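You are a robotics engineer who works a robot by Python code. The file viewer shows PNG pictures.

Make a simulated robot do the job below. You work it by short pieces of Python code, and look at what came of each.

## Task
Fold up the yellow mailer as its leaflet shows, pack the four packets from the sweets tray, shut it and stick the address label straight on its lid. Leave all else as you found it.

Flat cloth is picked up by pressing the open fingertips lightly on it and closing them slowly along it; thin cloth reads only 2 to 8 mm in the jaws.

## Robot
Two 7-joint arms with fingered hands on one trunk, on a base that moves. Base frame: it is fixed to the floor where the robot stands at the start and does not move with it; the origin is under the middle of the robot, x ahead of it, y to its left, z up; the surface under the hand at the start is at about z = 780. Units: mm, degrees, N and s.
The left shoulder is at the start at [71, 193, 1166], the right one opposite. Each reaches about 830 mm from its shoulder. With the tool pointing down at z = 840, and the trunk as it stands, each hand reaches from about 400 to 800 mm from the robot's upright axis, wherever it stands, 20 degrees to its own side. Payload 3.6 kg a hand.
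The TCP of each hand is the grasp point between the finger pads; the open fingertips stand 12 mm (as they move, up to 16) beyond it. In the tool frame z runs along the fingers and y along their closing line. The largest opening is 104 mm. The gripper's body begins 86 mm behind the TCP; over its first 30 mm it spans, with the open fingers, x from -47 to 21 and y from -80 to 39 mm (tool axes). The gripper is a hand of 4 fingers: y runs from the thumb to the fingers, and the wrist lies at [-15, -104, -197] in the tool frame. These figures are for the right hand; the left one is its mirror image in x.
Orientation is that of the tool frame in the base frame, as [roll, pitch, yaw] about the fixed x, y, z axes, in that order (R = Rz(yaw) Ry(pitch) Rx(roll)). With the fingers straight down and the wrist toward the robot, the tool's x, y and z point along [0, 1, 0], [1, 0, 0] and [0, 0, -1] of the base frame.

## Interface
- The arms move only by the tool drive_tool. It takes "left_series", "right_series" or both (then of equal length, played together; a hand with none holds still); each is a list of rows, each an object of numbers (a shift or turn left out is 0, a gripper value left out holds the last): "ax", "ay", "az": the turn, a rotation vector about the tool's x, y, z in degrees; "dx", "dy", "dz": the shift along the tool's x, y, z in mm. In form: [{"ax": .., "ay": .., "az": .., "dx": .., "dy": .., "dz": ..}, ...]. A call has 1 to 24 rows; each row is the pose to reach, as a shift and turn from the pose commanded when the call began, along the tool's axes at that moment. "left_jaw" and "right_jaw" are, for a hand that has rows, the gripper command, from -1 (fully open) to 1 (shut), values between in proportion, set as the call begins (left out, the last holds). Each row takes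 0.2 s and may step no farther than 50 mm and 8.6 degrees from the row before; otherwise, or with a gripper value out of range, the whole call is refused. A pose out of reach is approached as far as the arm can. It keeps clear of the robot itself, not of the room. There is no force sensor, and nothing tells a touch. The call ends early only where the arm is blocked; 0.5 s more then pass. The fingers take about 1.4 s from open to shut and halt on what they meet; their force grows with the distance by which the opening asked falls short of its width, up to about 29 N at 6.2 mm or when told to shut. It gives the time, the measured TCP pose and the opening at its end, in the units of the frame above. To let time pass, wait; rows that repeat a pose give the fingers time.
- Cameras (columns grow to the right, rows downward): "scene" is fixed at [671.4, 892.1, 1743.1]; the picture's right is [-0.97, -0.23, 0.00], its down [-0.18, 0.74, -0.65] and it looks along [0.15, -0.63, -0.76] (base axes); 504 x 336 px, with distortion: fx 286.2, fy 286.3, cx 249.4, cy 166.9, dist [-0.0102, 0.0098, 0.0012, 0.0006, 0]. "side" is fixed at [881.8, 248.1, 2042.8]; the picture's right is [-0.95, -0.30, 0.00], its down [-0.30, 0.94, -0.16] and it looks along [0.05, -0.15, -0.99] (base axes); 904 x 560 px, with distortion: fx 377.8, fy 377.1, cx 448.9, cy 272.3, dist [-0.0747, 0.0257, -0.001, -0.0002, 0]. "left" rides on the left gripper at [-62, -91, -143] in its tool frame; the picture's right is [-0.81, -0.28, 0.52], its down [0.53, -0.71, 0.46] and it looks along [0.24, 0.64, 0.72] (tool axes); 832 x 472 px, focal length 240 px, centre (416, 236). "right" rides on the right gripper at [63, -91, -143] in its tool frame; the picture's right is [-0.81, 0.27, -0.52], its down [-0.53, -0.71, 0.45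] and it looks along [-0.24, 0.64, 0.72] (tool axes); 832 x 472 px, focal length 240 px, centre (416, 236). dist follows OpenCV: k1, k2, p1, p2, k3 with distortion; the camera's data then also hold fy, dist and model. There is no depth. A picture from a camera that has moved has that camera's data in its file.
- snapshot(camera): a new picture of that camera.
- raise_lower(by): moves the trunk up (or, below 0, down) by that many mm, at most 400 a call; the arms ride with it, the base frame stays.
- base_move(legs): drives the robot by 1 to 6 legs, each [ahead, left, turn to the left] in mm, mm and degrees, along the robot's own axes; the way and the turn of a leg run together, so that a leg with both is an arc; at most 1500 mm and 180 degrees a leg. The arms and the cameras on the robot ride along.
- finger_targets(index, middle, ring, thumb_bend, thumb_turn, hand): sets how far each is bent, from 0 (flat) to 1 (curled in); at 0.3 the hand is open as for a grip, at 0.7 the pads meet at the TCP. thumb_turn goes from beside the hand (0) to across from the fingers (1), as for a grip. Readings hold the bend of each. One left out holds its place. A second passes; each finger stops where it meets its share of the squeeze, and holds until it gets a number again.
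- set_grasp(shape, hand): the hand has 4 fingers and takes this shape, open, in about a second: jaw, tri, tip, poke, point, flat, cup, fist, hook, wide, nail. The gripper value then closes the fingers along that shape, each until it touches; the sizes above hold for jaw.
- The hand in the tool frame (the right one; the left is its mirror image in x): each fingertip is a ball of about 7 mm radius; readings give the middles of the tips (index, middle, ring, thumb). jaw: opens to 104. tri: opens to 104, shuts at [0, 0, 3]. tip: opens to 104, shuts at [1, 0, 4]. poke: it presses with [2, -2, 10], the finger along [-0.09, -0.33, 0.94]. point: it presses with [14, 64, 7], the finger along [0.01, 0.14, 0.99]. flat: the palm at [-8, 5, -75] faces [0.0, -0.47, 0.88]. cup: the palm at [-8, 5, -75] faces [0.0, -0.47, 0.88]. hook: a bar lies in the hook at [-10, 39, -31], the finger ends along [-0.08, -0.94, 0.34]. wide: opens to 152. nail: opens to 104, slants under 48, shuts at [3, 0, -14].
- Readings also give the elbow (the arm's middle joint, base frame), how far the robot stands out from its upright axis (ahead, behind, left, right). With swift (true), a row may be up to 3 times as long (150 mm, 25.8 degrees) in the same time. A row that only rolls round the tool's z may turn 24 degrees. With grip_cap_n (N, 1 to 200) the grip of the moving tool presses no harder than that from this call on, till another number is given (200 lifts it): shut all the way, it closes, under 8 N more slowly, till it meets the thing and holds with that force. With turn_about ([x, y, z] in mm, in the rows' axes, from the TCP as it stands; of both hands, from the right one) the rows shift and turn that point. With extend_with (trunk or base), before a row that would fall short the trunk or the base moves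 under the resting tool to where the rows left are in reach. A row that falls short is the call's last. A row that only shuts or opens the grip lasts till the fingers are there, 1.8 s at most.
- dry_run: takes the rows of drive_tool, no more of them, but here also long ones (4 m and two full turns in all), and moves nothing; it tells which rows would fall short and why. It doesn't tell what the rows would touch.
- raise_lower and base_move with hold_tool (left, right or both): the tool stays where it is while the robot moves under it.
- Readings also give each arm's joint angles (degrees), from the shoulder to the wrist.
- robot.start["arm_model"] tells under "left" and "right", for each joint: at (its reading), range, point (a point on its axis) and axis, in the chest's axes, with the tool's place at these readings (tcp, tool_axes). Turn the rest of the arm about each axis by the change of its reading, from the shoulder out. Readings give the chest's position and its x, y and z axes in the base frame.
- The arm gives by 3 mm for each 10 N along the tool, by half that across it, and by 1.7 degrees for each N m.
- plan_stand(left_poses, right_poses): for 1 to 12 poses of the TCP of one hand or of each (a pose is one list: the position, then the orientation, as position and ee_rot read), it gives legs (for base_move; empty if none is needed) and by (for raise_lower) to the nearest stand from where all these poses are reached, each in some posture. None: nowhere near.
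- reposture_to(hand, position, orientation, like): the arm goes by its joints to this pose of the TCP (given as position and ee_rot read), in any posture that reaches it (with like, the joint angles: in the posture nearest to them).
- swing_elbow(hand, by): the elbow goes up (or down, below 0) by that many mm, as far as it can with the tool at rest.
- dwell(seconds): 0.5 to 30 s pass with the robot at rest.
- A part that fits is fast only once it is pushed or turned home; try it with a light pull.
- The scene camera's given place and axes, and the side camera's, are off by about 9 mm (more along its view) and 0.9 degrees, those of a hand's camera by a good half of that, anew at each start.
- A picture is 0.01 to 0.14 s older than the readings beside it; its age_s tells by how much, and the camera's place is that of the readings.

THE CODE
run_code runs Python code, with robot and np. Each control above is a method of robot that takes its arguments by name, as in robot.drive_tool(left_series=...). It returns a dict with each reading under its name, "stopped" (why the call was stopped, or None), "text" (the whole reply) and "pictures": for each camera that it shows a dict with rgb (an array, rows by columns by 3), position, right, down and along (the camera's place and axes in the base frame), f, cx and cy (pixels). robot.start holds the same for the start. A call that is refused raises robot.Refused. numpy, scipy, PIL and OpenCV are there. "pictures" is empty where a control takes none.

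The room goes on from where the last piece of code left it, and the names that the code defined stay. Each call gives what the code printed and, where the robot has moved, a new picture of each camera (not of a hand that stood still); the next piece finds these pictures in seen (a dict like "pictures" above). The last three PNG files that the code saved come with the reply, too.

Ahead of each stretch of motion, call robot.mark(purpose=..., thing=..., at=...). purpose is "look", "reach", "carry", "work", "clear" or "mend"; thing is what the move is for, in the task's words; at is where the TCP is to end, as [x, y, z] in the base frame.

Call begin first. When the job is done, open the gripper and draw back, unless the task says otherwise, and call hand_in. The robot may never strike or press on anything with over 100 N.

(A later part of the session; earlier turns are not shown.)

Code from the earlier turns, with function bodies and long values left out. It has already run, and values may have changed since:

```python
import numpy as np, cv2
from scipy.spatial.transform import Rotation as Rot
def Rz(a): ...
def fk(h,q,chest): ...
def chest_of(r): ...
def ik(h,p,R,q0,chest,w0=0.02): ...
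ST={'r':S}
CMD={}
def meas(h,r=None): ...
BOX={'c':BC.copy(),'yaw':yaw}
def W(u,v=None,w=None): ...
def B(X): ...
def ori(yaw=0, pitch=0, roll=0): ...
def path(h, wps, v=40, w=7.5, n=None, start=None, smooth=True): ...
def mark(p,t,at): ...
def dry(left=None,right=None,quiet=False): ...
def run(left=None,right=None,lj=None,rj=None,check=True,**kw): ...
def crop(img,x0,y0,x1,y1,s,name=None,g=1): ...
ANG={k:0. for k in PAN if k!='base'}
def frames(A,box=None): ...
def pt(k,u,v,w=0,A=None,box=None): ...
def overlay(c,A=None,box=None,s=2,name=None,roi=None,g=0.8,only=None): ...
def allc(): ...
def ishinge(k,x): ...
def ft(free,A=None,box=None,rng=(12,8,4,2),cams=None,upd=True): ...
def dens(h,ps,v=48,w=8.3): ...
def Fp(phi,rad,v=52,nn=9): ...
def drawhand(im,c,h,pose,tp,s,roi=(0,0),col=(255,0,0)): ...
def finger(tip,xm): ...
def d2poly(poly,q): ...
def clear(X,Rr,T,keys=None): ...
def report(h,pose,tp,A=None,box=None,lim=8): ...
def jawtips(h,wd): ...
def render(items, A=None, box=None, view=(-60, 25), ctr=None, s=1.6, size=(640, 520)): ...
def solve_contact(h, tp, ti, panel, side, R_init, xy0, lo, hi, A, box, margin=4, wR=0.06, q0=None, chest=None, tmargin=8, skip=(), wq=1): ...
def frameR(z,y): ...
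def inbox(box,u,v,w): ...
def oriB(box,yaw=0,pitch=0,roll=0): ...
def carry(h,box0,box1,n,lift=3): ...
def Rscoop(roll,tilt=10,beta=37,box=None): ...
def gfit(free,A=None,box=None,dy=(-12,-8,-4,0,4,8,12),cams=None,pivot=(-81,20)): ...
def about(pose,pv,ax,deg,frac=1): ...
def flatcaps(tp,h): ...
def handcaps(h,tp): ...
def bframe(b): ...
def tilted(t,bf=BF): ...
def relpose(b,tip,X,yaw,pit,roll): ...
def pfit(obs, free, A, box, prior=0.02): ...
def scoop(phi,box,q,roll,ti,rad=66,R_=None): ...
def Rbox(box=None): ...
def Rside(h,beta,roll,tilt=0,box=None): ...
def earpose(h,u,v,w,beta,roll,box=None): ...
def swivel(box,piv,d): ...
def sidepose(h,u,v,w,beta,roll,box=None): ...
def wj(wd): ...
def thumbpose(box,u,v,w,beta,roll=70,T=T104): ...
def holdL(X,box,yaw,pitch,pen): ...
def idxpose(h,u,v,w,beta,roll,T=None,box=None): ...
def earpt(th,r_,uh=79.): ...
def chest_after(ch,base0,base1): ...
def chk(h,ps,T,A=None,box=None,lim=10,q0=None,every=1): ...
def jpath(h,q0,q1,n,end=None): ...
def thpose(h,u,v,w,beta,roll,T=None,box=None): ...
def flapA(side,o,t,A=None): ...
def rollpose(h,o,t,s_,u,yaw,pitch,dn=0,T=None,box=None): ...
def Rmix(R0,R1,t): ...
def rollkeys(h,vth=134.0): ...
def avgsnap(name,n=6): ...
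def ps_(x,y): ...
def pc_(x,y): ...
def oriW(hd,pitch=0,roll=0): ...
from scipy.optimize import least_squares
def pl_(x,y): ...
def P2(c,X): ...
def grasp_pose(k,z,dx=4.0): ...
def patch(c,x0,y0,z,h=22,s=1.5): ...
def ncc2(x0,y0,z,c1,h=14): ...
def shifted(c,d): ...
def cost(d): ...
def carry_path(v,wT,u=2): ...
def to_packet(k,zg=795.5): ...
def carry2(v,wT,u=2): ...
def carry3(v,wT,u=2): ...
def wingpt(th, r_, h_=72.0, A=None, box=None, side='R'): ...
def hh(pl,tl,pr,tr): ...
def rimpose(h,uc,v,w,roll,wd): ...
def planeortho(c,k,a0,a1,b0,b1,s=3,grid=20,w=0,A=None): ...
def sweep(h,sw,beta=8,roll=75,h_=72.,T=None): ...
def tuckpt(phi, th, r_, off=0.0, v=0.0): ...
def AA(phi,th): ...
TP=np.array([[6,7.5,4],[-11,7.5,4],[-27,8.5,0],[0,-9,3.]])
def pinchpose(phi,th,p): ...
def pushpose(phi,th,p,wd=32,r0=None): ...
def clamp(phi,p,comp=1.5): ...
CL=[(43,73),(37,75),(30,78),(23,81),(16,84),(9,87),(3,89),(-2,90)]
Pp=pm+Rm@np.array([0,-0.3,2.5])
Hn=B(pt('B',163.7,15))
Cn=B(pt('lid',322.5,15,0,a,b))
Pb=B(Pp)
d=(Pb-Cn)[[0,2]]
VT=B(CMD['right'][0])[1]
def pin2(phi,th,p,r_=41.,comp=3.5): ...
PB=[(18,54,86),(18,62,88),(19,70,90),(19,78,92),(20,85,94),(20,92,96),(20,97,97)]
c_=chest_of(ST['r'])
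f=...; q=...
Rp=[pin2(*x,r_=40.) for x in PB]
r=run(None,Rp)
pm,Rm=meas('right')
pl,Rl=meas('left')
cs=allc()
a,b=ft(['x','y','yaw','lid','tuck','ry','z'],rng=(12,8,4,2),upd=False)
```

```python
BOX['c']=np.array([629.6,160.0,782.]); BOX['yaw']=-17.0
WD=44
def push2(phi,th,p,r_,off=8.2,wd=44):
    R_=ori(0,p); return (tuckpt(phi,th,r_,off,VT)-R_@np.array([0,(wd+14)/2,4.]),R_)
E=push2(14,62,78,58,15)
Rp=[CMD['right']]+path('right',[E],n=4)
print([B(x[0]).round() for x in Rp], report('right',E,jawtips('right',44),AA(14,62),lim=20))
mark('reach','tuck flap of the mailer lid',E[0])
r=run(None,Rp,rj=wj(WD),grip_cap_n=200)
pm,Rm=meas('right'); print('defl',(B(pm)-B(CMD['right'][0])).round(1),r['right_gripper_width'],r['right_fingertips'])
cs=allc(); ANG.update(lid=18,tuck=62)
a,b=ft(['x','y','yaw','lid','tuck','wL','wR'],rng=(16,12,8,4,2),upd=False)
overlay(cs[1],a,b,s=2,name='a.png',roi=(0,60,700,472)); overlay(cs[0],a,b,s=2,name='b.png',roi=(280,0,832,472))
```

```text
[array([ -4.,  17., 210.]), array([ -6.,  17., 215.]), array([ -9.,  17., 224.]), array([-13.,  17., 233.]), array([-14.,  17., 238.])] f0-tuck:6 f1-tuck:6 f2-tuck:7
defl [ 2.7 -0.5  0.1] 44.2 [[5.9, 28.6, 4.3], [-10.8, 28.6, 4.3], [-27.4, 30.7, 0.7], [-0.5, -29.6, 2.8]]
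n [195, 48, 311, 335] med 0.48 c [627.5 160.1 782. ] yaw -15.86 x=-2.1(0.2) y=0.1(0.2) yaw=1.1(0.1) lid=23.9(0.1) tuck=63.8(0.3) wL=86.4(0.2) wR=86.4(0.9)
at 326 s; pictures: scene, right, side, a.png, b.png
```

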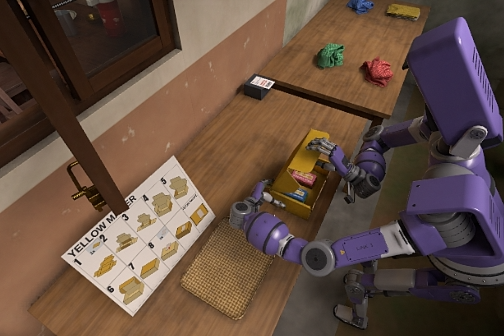

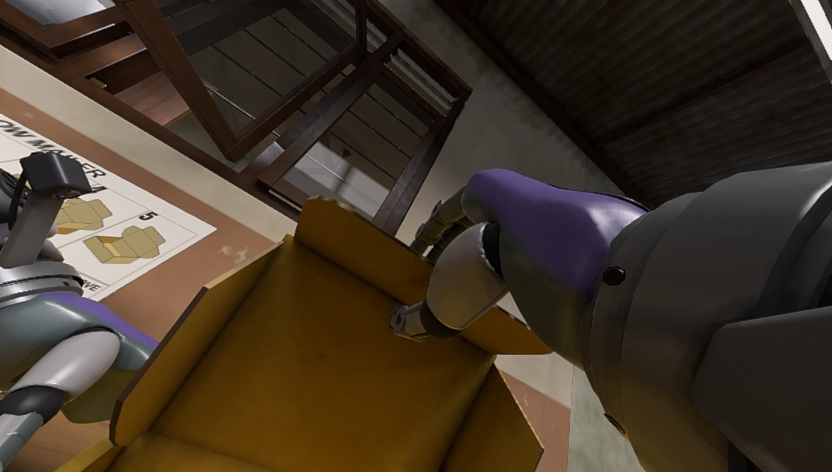

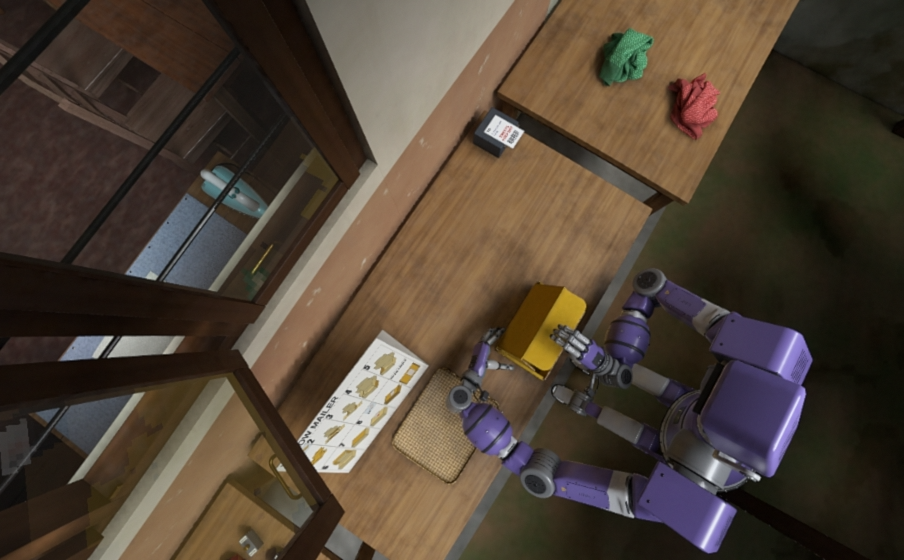

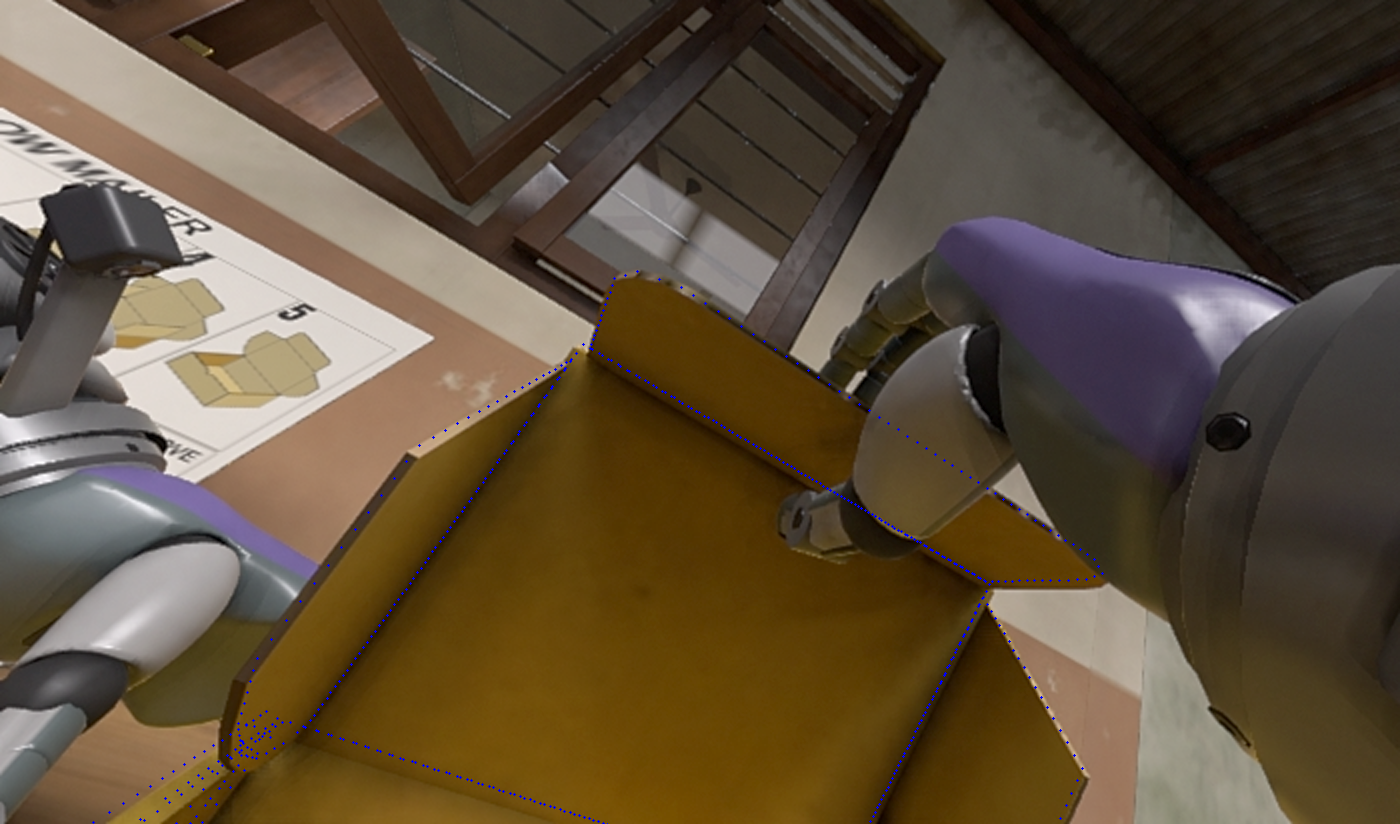

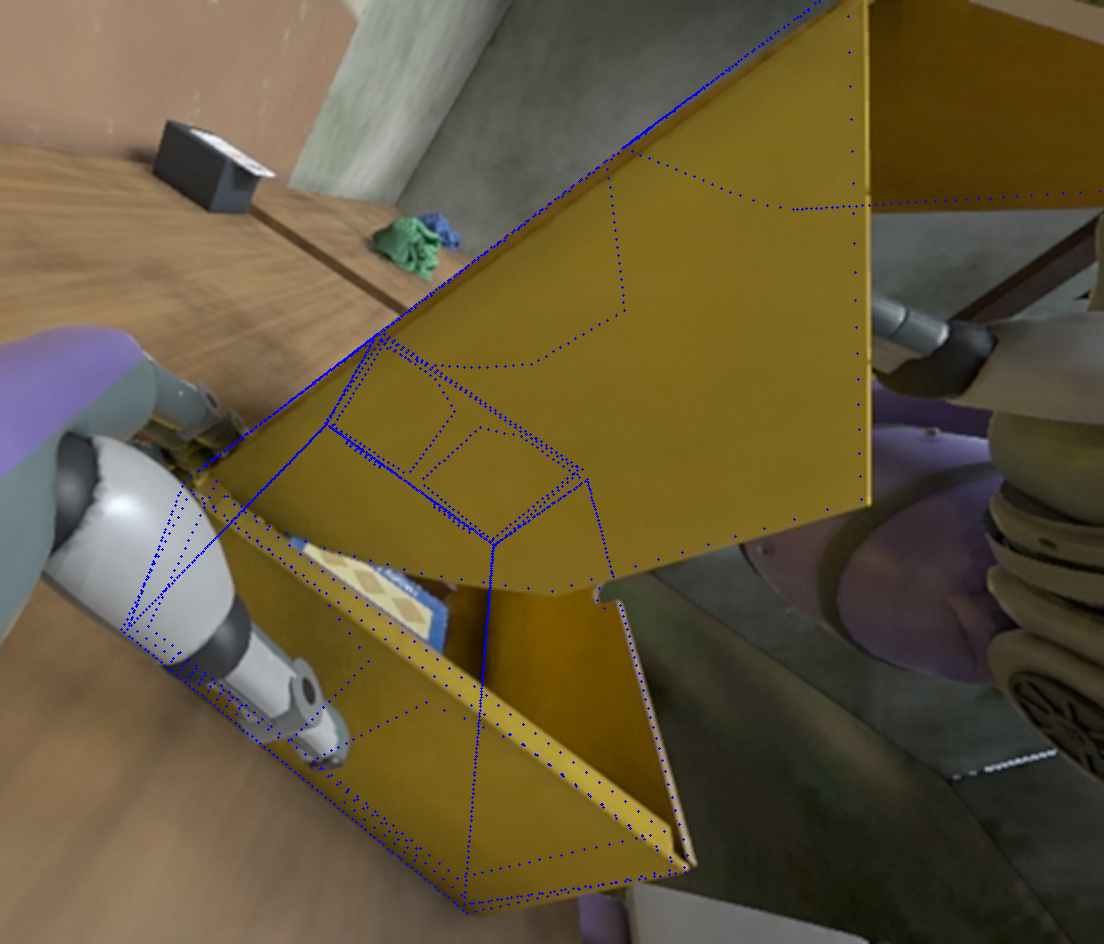

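```python
BOX['c']=np.array([628.2,160.2,782.]); BOX['yaw']=-16.3; ANG.update(wL=86.4,wR=86.4)
def rr(phi,th,p): return 60-7*np.radians(phi+th-p-9)
PUSH=[(26,70,73),(32,77,70),(38,84,67),(44,91,63),(49,96,59),(54,100,55),(58,102,53)]
Rp=[push2(20,64,76,60,13),push2(20,64,75,60,8.2)]+[push2(*x,rr(*x),7.5) for x in PUSH]
q=np.array(ST['r']['right_joint angles']); c_=chest_of(ST['r'])
for x,a_ in zip(Rp,[(20,64),(20,64)]+PUSH):
    q,e1,e2=ik('right',x[0],x[1],q,c_); print(a_,B(x[0]).round(),q.round(),round(e1,1),report('right',x,jawtips('right',44),AA(*a_[:2]),lim=12),'tip',B(tuckpt(a_[0],a_[1],75.5,1.2)).round())
mark('work','lid of the mailer (shut it, tuck first)',push2(71,96,50,47)[0])
r=run(None,Rp)
pm,Rm=meas('right'); print('defl',(B(pm)-B(CMD['right'][0])).round(1),r['right_gripper_width'],r['right_fingertips'])
pl,Rl=meas('left'); print('left defl',(B(pl)-B(CMD['left'][0])).round(1),ST['r']['left_fingertips'])
cs=allc(); ANG.update(lid=62,tuck=101,wL=88,wR=88)
a,b=ft(['x','y','yaw','lid','tuck','F','B'],rng=(12,8,4,2),upd=False)
overlay(cs[1],a,b,s=2,name='a.png',roi=(0,60,700,472)); overlay(cs[0],a,b,s=2,name='b.png',roi=(280,60,832,472))
```

```text
(20, 64) [-37.  17. 224.] [ 62.  24. -91. 128. -81. -94.  75.] 0.0 f0-tuck:4 f1-tuck:4 f2-tuck:6 tip [-43.   0. 241.]
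(20, 64) [-38.  17. 219.] [ 61.  24. -91. 129. -80. -94.  75.] 0.0 f0-tuck:-0 f1-tuck:-0 f2-tuck:1 tip [-43.   0. 241.]
(26, 70, 73) [-54.  17. 200.] [ 59.  24. -93. 128. -82. -96.  75.] 0.0 f0-tuck:-1 f1-tuck:-1 f2-tuck:1 tip [-58.  -0. 219.]
(32, 77, 70) [-67.  17. 180.] [ 56.  24. -94. 128. -82. -97.  76.] 0.0 f0-tuck:-1 f1-tuck:-1 f2-tuck:2 tip [-69.   0. 194.]
(38, 84, 67) [-76.  17. 160.] [ 54.  24. -95. 127. -81. -98.  77.] 0.0 f0-tuck:-1 f1-tuck:-1 f2-tuck:3 tip [-76.  -0. 169.]
(44, 91, 63) [-83.  17. 141.] [ 53.  24. -95. 127. -79. -98.  77.] 0.0 f0-tuck:-1 f1-tuck:-1 f2-tuck:3 tip [-78.  -0. 144.]
(49, 96, 59) [-87.  17. 127.] [ 51.  23. -94. 128. -76. -99.  77.] 0.0 th-F:12 f0-tuck:-1 f1-tuck:-1 f2-tuck:3 tip [-77.   0. 126.]
(54, 100, 55) [-90.  17. 114.] [ 50.  23. -94. 128. -73. -99.  77.] 0.0 th-F:8 f0-tuck:-1 f1-tuck:-1 f2-tuck:3 tip [-76.   0. 109.]
(58, 102, 53) [-92.  17. 103.] [ 50.  24. -93. 128. -71. -99.  78.] 0.0 th-F:10 f0-tuck:-1 f1-tuck:-1 f2-tuck:3 tip [-75.  -0.  96.]
defl [-0.4 -0.1 -0.3] 44.0 [[5.9, 28.6, 4.3], [-10.8, 28.6, 4.3], [-27.4, 30.7, 0.7], [-0.5, -29.6, 2.8]]
left defl [-0.5  1.4  0.5] [[-6.7, 58.5, 1.9], [10.5, 59.5, 4.1], [26.7, 60.0, 0.2], [0.5, -59.0, 1.3]]
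n [134, 171, 237, 218] med 0.58 c [623.1 160.5 782. ] yaw -15.55 x=-5.1(0.2) y=0.3(0.1) yaw=0.7(0.1) lid=66.2(0.2) tuck=102.6(0.6) F=89.6(0.3) B=82.1(0.3)
at 328 s; pictures: scene, right, side, a.png, b.png
```

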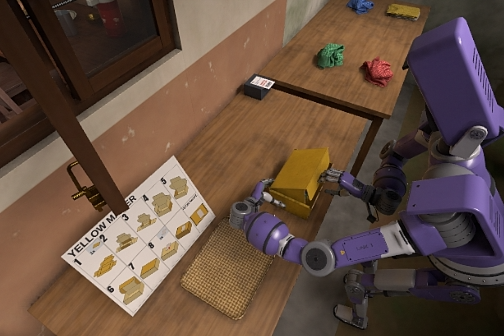

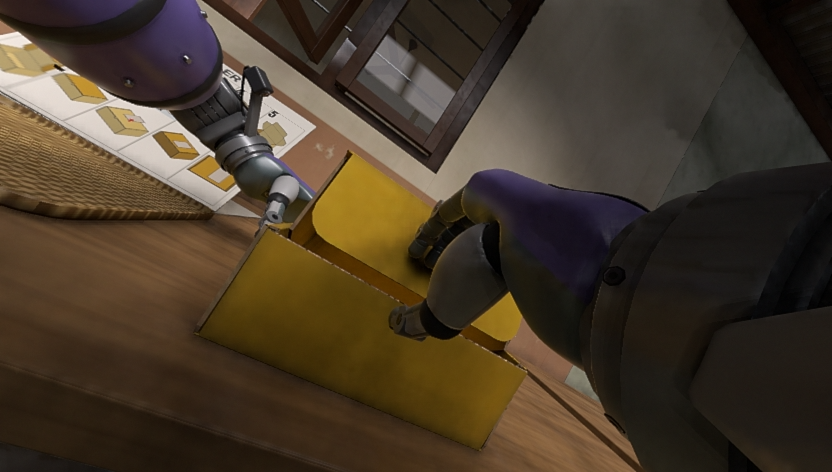

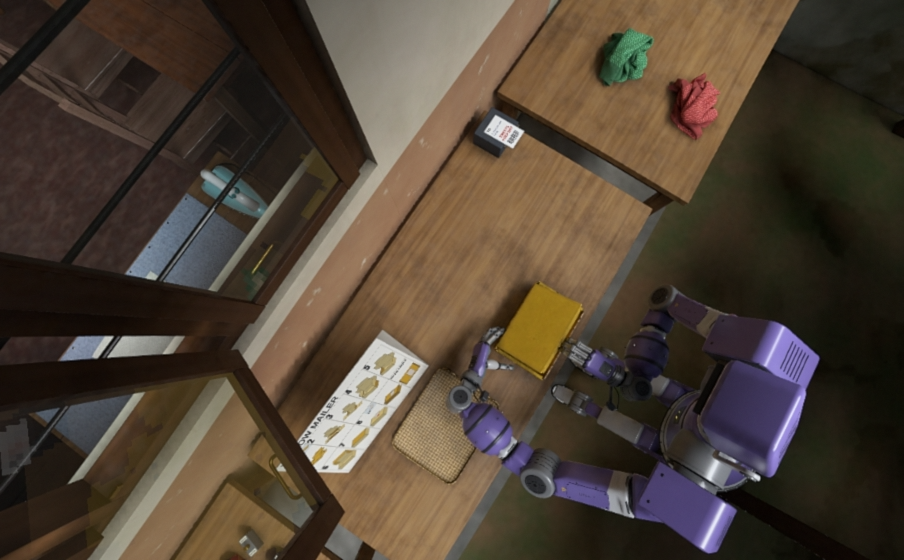

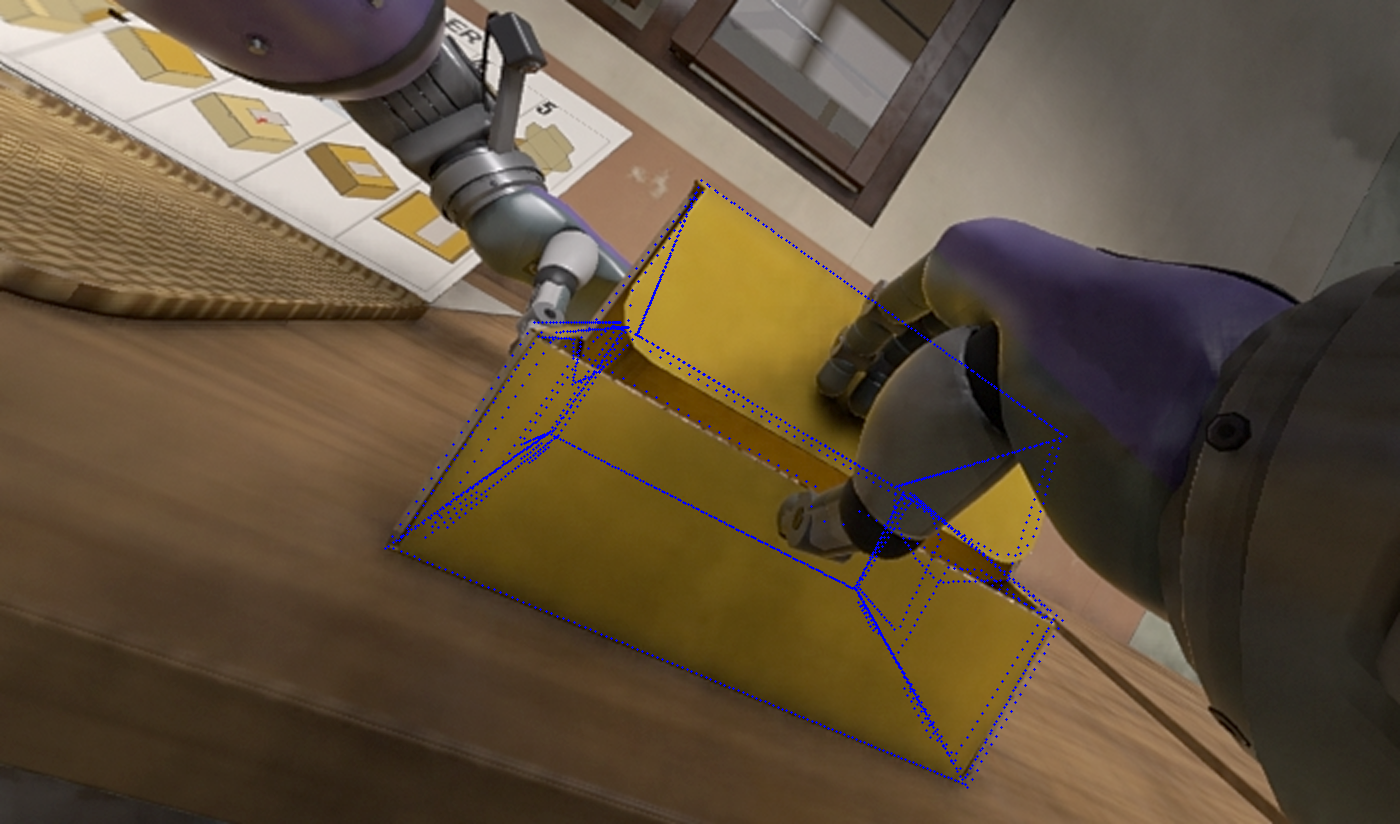

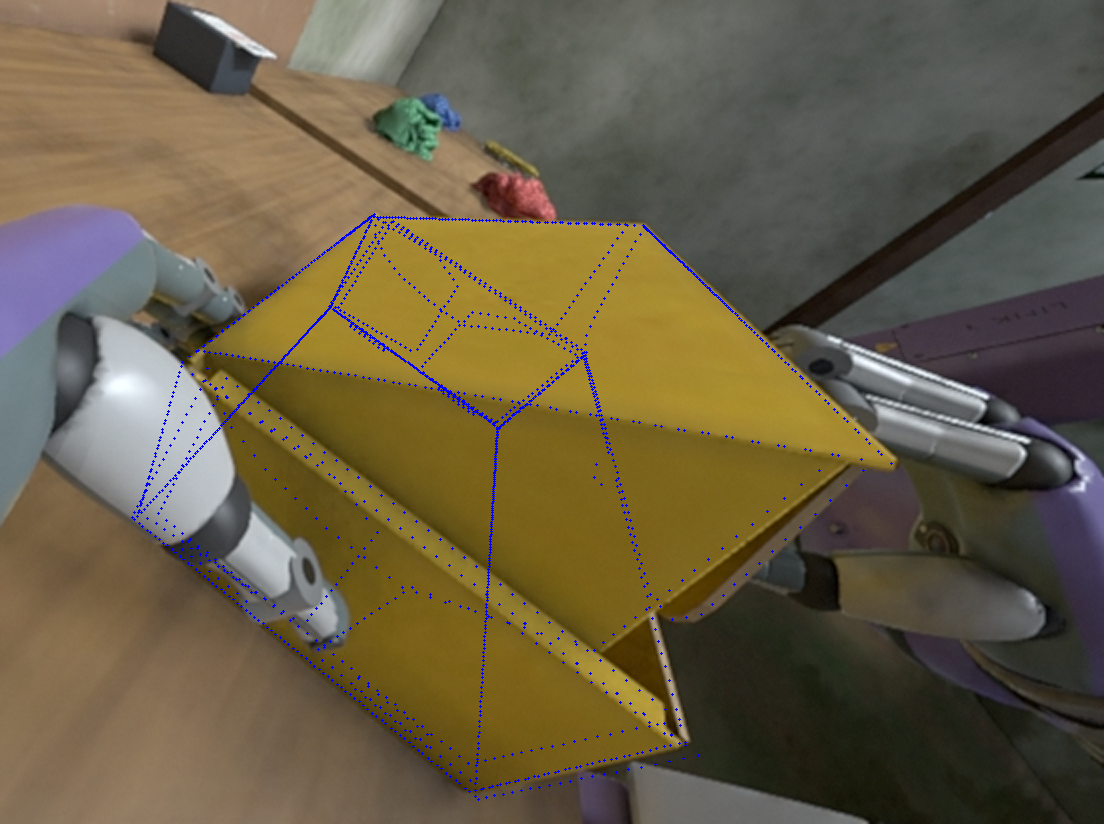

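```python
PUSH2=[(62,102,51),(66,100,50),(69,98,50),(71,96,50)]
Rp=[push2(*x,rr(*x),7.5) for x in PUSH2]
for x,a_ in zip(Rp,PUSH2): print(a_,B(x[0]).round(),report('right',x,jawtips('right',44),AA(*a_[:2]),lim=12),'tip',B(tuckpt(a_[0],a_[1],75.5,1.2)).round())
r=run(None,Rp)
pm,Rm=meas('right'); print('defl',(B(pm)-B(CMD['right'][0])).round(1),r['right_gripper_width'],r['right_fingertips'])
cs=allc(); ANG.update(lid=75,tuck=96)
a,b=ft(['x','y','yaw','lid','tuck'],rng=(8,4,2),upd=False)
overlay(cs[1],a,b,s=2,name='a.png',roi=(0,60,700,472)); crop(cs[0]['rgb'],400,100,832,472,3,'b.png')
```

```text
(62, 102, 51) [-95.  17.  94.] f0-tuck:-1 f1-tuck:-1 f2-tuck:2 tip [-75.   0.  85.]
(66, 100, 50) [-99.  17.  84.] f0-tuck:-1 f1-tuck:-1 f2-tuck:2 tip [-78.  -0.  74.]
(69, 98, 50) [-101.   17.   76.] f0-F:7 f1-F:8 f2-F:9 f0-tuck:-1 f1-tuck:-1 f2-tuck:2 tip [-80.   0.  66.]
(71, 96, 50) [-103.   17.   71.] f0-F:2 f1-F:3 f2-F:4 f0-tuck:-1 f1-tuck:-1 f2-tuck:2 tip [-82.  -0.  61.]
defl [ 0.1 -0.1 -0.4] 44.0 [[6.1, 27.7, 2.7], [-10.8, 28.6, 4.3], [-27.4, 30.7, 0.7], [-0.5, -29.6, 2.8]]
n [159, 133, 311, 298] med 0.52 c [626.5 161.  782. ] yaw -15.21 x=-1.7(0.2) y=0.8(0.1) yaw=1.1(0.1) lid=67.5(0.1) tuck=102.9(0.5)
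at 329 s; pictures: scene, right, side, a.png, b.png
```

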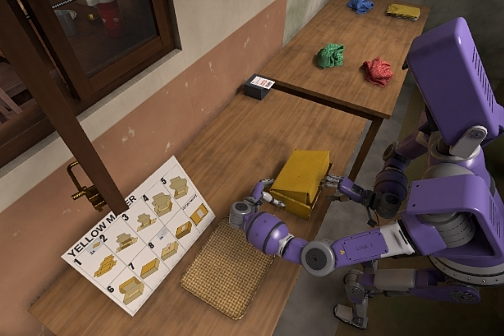

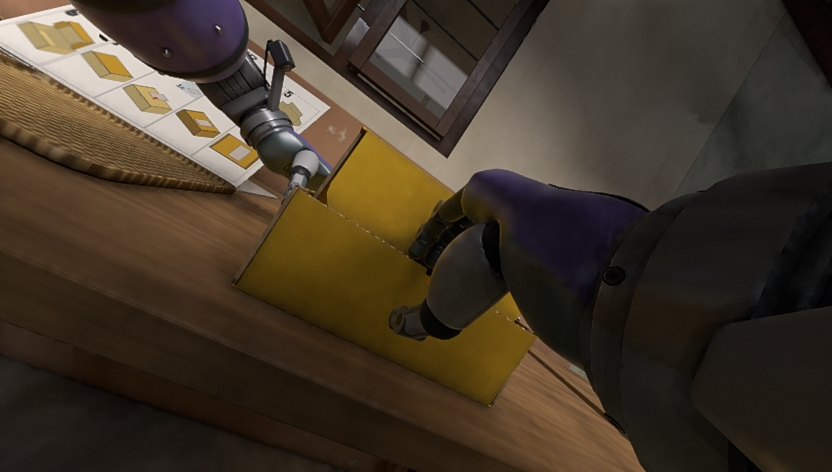

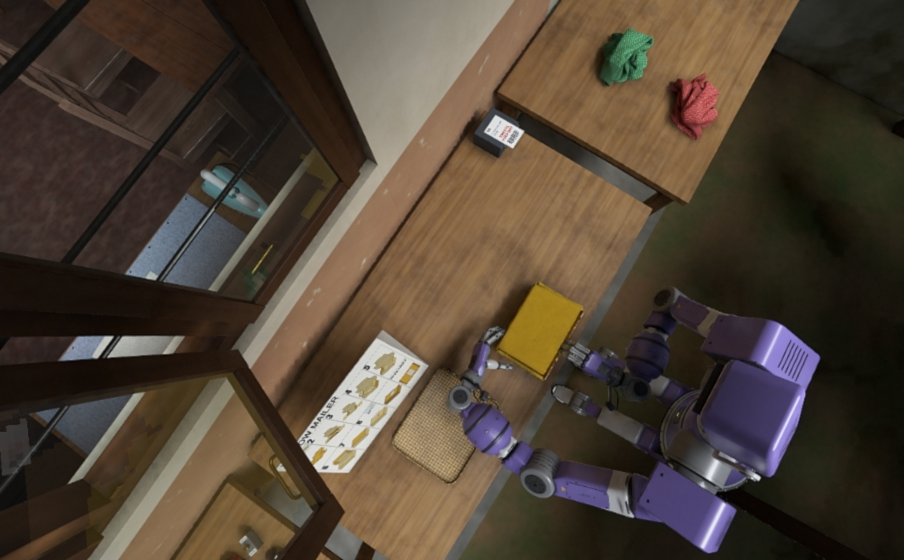

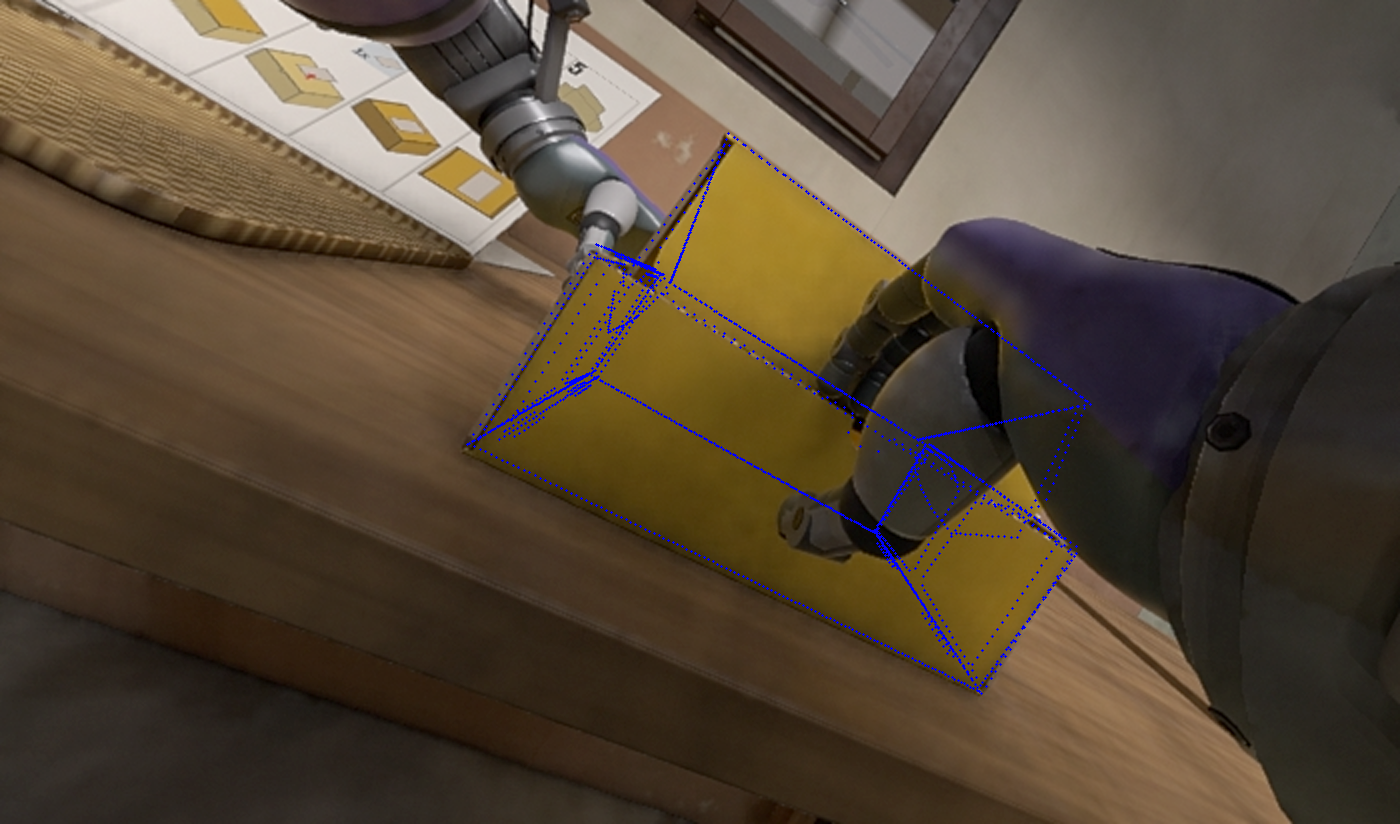

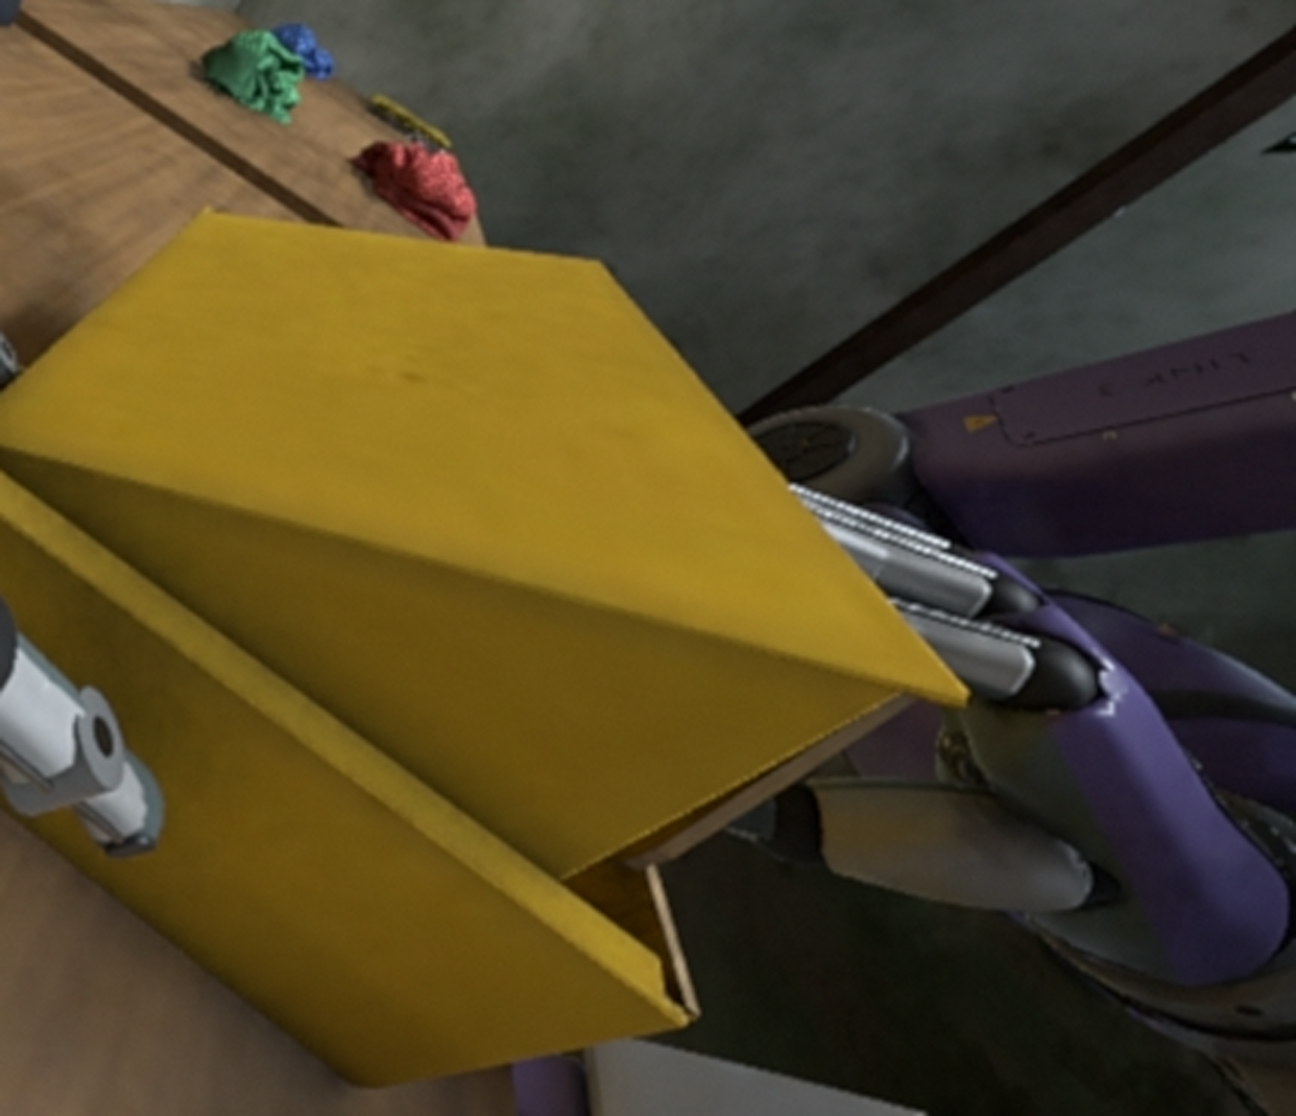

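```python
cs=[avgsnap(n,3) for n in('left','right','side','scene')]
ANG.update(a); BOX.update(b)
ft(['x','y','yaw','lid','tuck'],rng=(4,2))
print('tip',B(pt('tuck',398,0,-1.2)).round(1),'wall top',B(pt('F',-163.7,50,0)).round(1))
pm,Rm=meas('right'); print('R idx',B(pm+Rm@np.array(ST['r']['right_fingertips'][0])).round(1))
TL=np.array([[-6.2,59,3],[10.5,59.5,4],[26.7,60,0.2],[0.2,-60,1.7]])
pl,Rl=CMD['left']; print('L idx',B(pl+Rl@TL[0]).round(1),'thumb',B(pl+Rl@TL[3]).round(1),report('left',CMD['left'],TL,lim=12))
def wallgap(X):
    Rb,tb=frames(ANG)['B']; return -((X-tb)@Rb)[...,2]-8.2
g0=wallgap(pl+Rl@TL[0]); print('gap now',g0)
def stoppose(beta,roll,tau,v,w):
    R_=Rside('left',beta,roll)@Rz(-tau); p=W(95,v,w)-R_@TL[0]
    g=wallgap(p+TL[:3]@R_.T).min(); return (p+(g0-g)*(Rbox()@np.array([1.,0,0])),R_)
q=np.array(ST['r']['left_joint angles']); c_=chest_of(ST['r'])
for prm in [(44,60,0,57,60),(48,60,8,57,61),(53,60,16,58,63),(57,60,24,59,65),(58,60,32,60,67),(55,60,40,60,69),(48,60,46,60,70),(42,60,48,60,70),(40,60,46,60,70)]:
    x=stoppose(*prm); q,e1,e2=ik('left',x[0],x[1],q,c_)
    print(prm,'th',B(x[0]+x[1]@TL[3]).round(),'ring',B(x[0]+x[1]@TL[2]).round(),q.round(),round(e1,1),report('left',x,TL,lim=12))
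```

```text
n [162, 136, 314, 306] med 0.53 c [626.5 161.  782. ] yaw -15.13 x=0.0(0.2) y=0.0(0.1) yaw=0.1(0.1) lid=67.5(0.1) tuck=103.0(0.4)
tip [-74.1  -0.   80.2] wall top [-88.3  50.   82.4]
R idx [-80.7  24.   89.7]
L idx [94.4 55.6 60.2] thumb [ 14.3 143.7  55.3] f0-B:1 f1-B:7 f0-lid:11 th-eBL:11 th-oL:9
gap now 0.9708588624000765
(44, 60, 0, 57, 60) th [ 12. 143.  55.] ring [108.  70.  33.] [ 73.  30. -43.  56. 115. -79. -22.] 0.0 f0-B:1 f1-B:7 f0-lid:11 th-eBL:11 th-oL:8
(48, 60, 8, 57, 61) th [ 12. 143.  71.] ring [106.  72.  34.] [ 76.  30. -46.  58. 112. -80. -14.] 0.0 f0-B:1 f1-B:6 f0-lid:11 th-eBL:10 th-oL:7
(53, 60, 16, 58, 63) th [ 15. 143.  87.] ring [104.  76.  37.] [ 80.  30. -49.  57. 110. -83.  -7.] 0.0 f0-B:1 f1-B:5 f0-lid:10 th-oL:8 th-sL:8
(57, 60, 24, 59, 65) th [ 17. 141. 103.] ring [103.  79.  40.] [ 83.  29. -52.  57. 107. -85.  -0.] 0.0 f0-B:1 f1-B:4 f2-B:10 f0-lid:9
(58, 60, 32, 60, 67) th [ 16. 134. 118.] ring [100.  83.  44.] [ 85.  30. -54.  61. 104. -85.  10.] 0.0 f0-B:1 f1-B:2 f2-B:8 f0-lid:8 th-lid:11 th-wL:11
(55, 60, 40, 60, 69) th [ 12. 118. 132.] ring [96. 85. 48.] [ 86.  33. -56.  68. 101. -82.  25.] 0.0 f0-B:1 f1-B:1 f2-B:3 f0-lid:7 f1-lid:10 th-lid:2 th-wL:2
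(48, 60, 46, 60, 70) th [ 11.  98. 141.] ring [94. 87. 51.] [ 85.  36. -57.  76.  97. -78.  41.] 0.0 f0-B:4 f1-B:1 f2-B:1 f0-lid:8 f1-lid:8 th-lid:9
(42, 60, 48, 60, 70) th [ 12.  86. 144.] ring [94. 86. 52.] [ 84.  37. -57.  81.  94. -75.  51.] 0.0 f0-B:8 f1-B:3 f2-B:1 f0-lid:11 f1-lid:8
(40, 60, 46, 60, 70) th [ 10.  86. 141.] ring [94. 86. 51.] [ 83.  39. -56.  83.  94. -73.  51.] 0.0 f0-B:8 f1-B:3 f2-B:1 f0-lid:11 f1-lid:7 th-lid:9
at 329 s; pictures: none, as the robot has not moved
```

```python
def stop2(thumb_dir,v,w,lean):
    # index tip on the wall at (v,w); thumb toward thumb_dir (box axes); lean: how far the ring tip stands off the wall (sine)
    d=np.array(thumb_dir,float); d/=np.linalg.norm(d)
    def f(rv):
        R_=Rot.from_rotvec(rv).as_matrix()@CMD['left'][1]; Rb_=Rbox().T@R_
        t=Rb_@(TL[3]-TL[0]); t/=np.linalg.norm(t)
        return np.r_[t-d,(Rb_@(TL[2]-TL[0]))[0]/33-lean]
    R_=Rot.from_rotvec(least_squares(f,np.zeros(3)).x).as_matrix()@CMD['left'][1]
    p=W(95,v,w)-R_@TL[0]; g=wallgap(p+TL[:3]@R_.T).min()
    return (p+(g0-g)*(Rbox()@np.array([1.,0,0])),R_)
def thumbat(v,w,vt,wt,lean):
    du=-np.sqrt(119.2**2-(vt-v)**2-(wt-w)**2); return stop2((du,vt-v,wt-w),v,w,lean)
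KP=[(56,61,144,70,0.36),(56,63,143,86,0.3),(56,65,141,102,0.24),(56,67,138,118,0.18),(56,68,131,131,0.12),(56,69,119,139,0.06),(56,69,104,142,0.02),(56,69,90,141,0.0),(56,69,82,134,0.0)]
q=np.array(ST['r']['left_joint angles']); Lp=[]
for k in KP:
    x=thumbat(*k); Lp.append(x); q,e1,e2=ik('left',x[0],x[1],q,c_)
    print(k,'th',B(x[0]+x[1]@TL[3]).round(),'ring',B(x[0]+x[1]@TL[2]).round(),q.round(),round(e1,1),report('left',x,TL,lim=12))
Lp=dens('left',Lp); print(len(Lp)); dry(Lp,None)
def aboutlid(x,deg):
    ax=Rbox()@np.array([0,-1.,0]); H=pt('B',163.7,0); Q=Rot.from_rotvec(ax*np.radians(deg)).as_matrix()
    return (H+Q@(x[0]-H),Q@x[1])
for d in (5,10,15,20,27,30):
    x=aboutlid(Lp[-1],d); q,e1,e2=ik('left',x[0],x[1],q,c_)
    print(d,'th',B(x[0]+x[1]@TL[3]).round(),q.round(),round(e1,1),report('left',x,TL,{'lid':min(94,67.5+d)},lim=12))
```

```text
(56, 61, 144, 70, 0.36) th [ 15. 144.  70.] ring [106.  71.  34.] [ 77.  29. -46.  54. 113. -82. -16.] 0.0 f0-B:1 f1-B:6 f0-lid:11 th-eBL:12 th-oL:9
(56, 63, 143, 86, 0.3) th [ 16. 143.  86.] ring [104.  73.  36.] [ 80.  29. -49.  54. 110. -84.  -9.] 0.0 f0-B:1 f1-B:5 f0-lid:11 th-oL:8 th-sL:8
(56, 65, 141, 102, 0.24) th [ 20. 141. 102.] ring [103.  75.  39.] [ 84.  27. -52.  52. 108. -87.  -3.] 0.0 f0-B:1 f1-B:4 f2-B:10 f0-lid:10
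(56, 67, 138, 118, 0.18) th [ 25. 138. 118.] ring [101.  77.  43.] [ 88.  24. -55.  47. 106. -92.   2.] 0.0 f0-B:1 f1-B:3 f2-B:8 f0-lid:8
(56, 68, 131, 131, 0.12) th [ 27. 131. 131.] ring [99. 80. 45.] [ 91.  23. -57.  47. 104. -93.   8.] 0.0 f0-B:1 f1-B:2 f2-B:6 f0-lid:8
(56, 69, 119, 139, 0.06) th [ 22. 119. 139.] ring [97. 82. 49.] [ 91.  27. -58.  57. 101. -90.  20.] 0.0 f0-B:1 f1-B:1 f2-B:4 f0-lid:7 f1-lid:12
(56, 69, 104, 142, 0.02) th [ 15. 104. 142.] ring [96. 84. 52.] [ 91.  30. -60.  69.  96. -86.  32.] 0.0 f0-B:1 f1-B:1 f2-B:3 f0-lid:7 f1-lid:9 th-lid:12
(56, 69, 90, 141, 0.0) th [  7.  90. 141.] ring [96. 86. 56.] [ 92.  32. -62.  79.  88. -84.  43.] 0.0 f0-B:2 f1-B:1 f2-B:3 f0-lid:6 f1-lid:6 th-lid:8
(56, 69, 82, 134, 0.0) th [ -1.  82. 134.] ring [96. 87. 58.] [ 91.  35. -64.  88.  81. -81.  51.] 0.0 f0-B:2 f1-B:1 f2-B:2 f0-lid:5 f1-lid:4 th-lid:-2
11
every row is in reach
left fingertips at the last pose, as now bent (base frame): [[727.0, 193.0, 856.0], [737.0, 206.0, 845.0], [742.0, 220.0, 841.0], [648.0, 240.0, 916.0]]
5 th [ -5.  82. 126.] [ 90.  37. -64.  93.  77. -77.  52.] 0.0 f0-B:3 f1-B:2 f2-B:4 f0-lid:5 f1-lid:4 th-lid:-2
10 th [ -8.  82. 118.] [ 88.  39. -64.  98.  73. -74.  54.] 0.0 f0-B:4 f1-B:4 f2-B:6 f0-lid:5 f1-lid:4 th-lid:-2
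15 th [-11.  82. 110.] [ 86.  41. -64. 103.  68. -71.  56.] 0.0 f0-B:5 f1-B:4 f2-B:8 f0-lid:5 f1-lid:4 th-lid:-2
20 th [-13.  82. 101.] [ 85.  43. -64. 107.  62. -67.  58.] 0.0 f0-B:5 f1-B:4 f2-B:10 f0-lid:5 f1-lid:4 th-lid:-2
27 th [-14.  82.  89.] [ 81.  45. -64. 112.  53. -63.  61.] 0.0 f0-B:5 f1-B:4 f2-B:12 f0-lid:5 f1-lid:4 th-lid:-3
30 th [-15.  82.  83.] [ 80.  46. -65. 114.  49. -62.  62.] 0.0 f0-B:5 f1-B:4 f0-lid:5 f1-lid:4 th-lid:-8
at 329 s; pictures: scene, side
```

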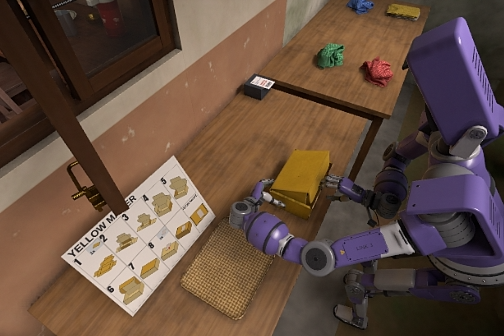

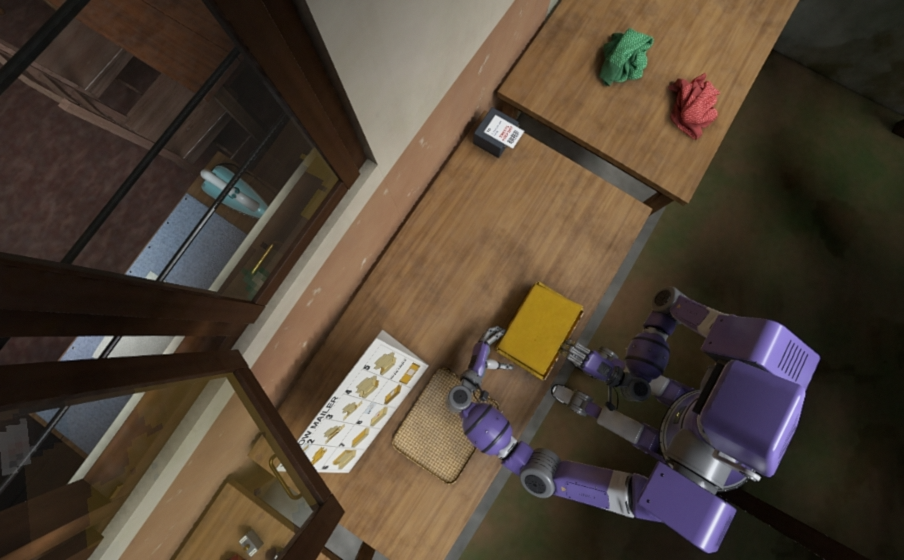

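```python
Lt=Lp[-1]
Lp2=Lp+[aboutlid(Lt,d) for d in (4,8)]
mark('work','lid of the mailer (left thumb presses it shut)',aboutlid(Lt,27)[0])
r=run(Lp2,None)
pl,Rl=meas('left'); print('left defl',(B(pl)-B(CMD['left'][0])).round(1),ST['r']['left_fingertips'])
cs=allc(); ANG.update(lid=76,tuck=96)
a,b=ft(['x','y','yaw','lid','tuck'],rng=(8,4,2),upd=False)
overlay(cs[1],a,b,s=2,name='a.png',roi=(0,60,700,472)); overlay(cs[0],a,b,s=2,name='b.png',roi=(280,60,832,472))
```

```text
left defl [1.4 1.  3.6] [[-6.1, 54.7, 4.0], [10.5, 59.5, 4.1], [26.7, 60.0, 0.2], [-0.4, -59.8, 0.9]]
n [88, 125, 234, 172] med 0.63 c [623.7 162.  782. ] yaw -14.42 x=-2.7(0.2) y=1.0(0.2) yaw=0.7(0.2) lid=72.3(0.1) tuck=104.9(1.4)
at 332 s; pictures: scene, left, side, a.png, b.png
```

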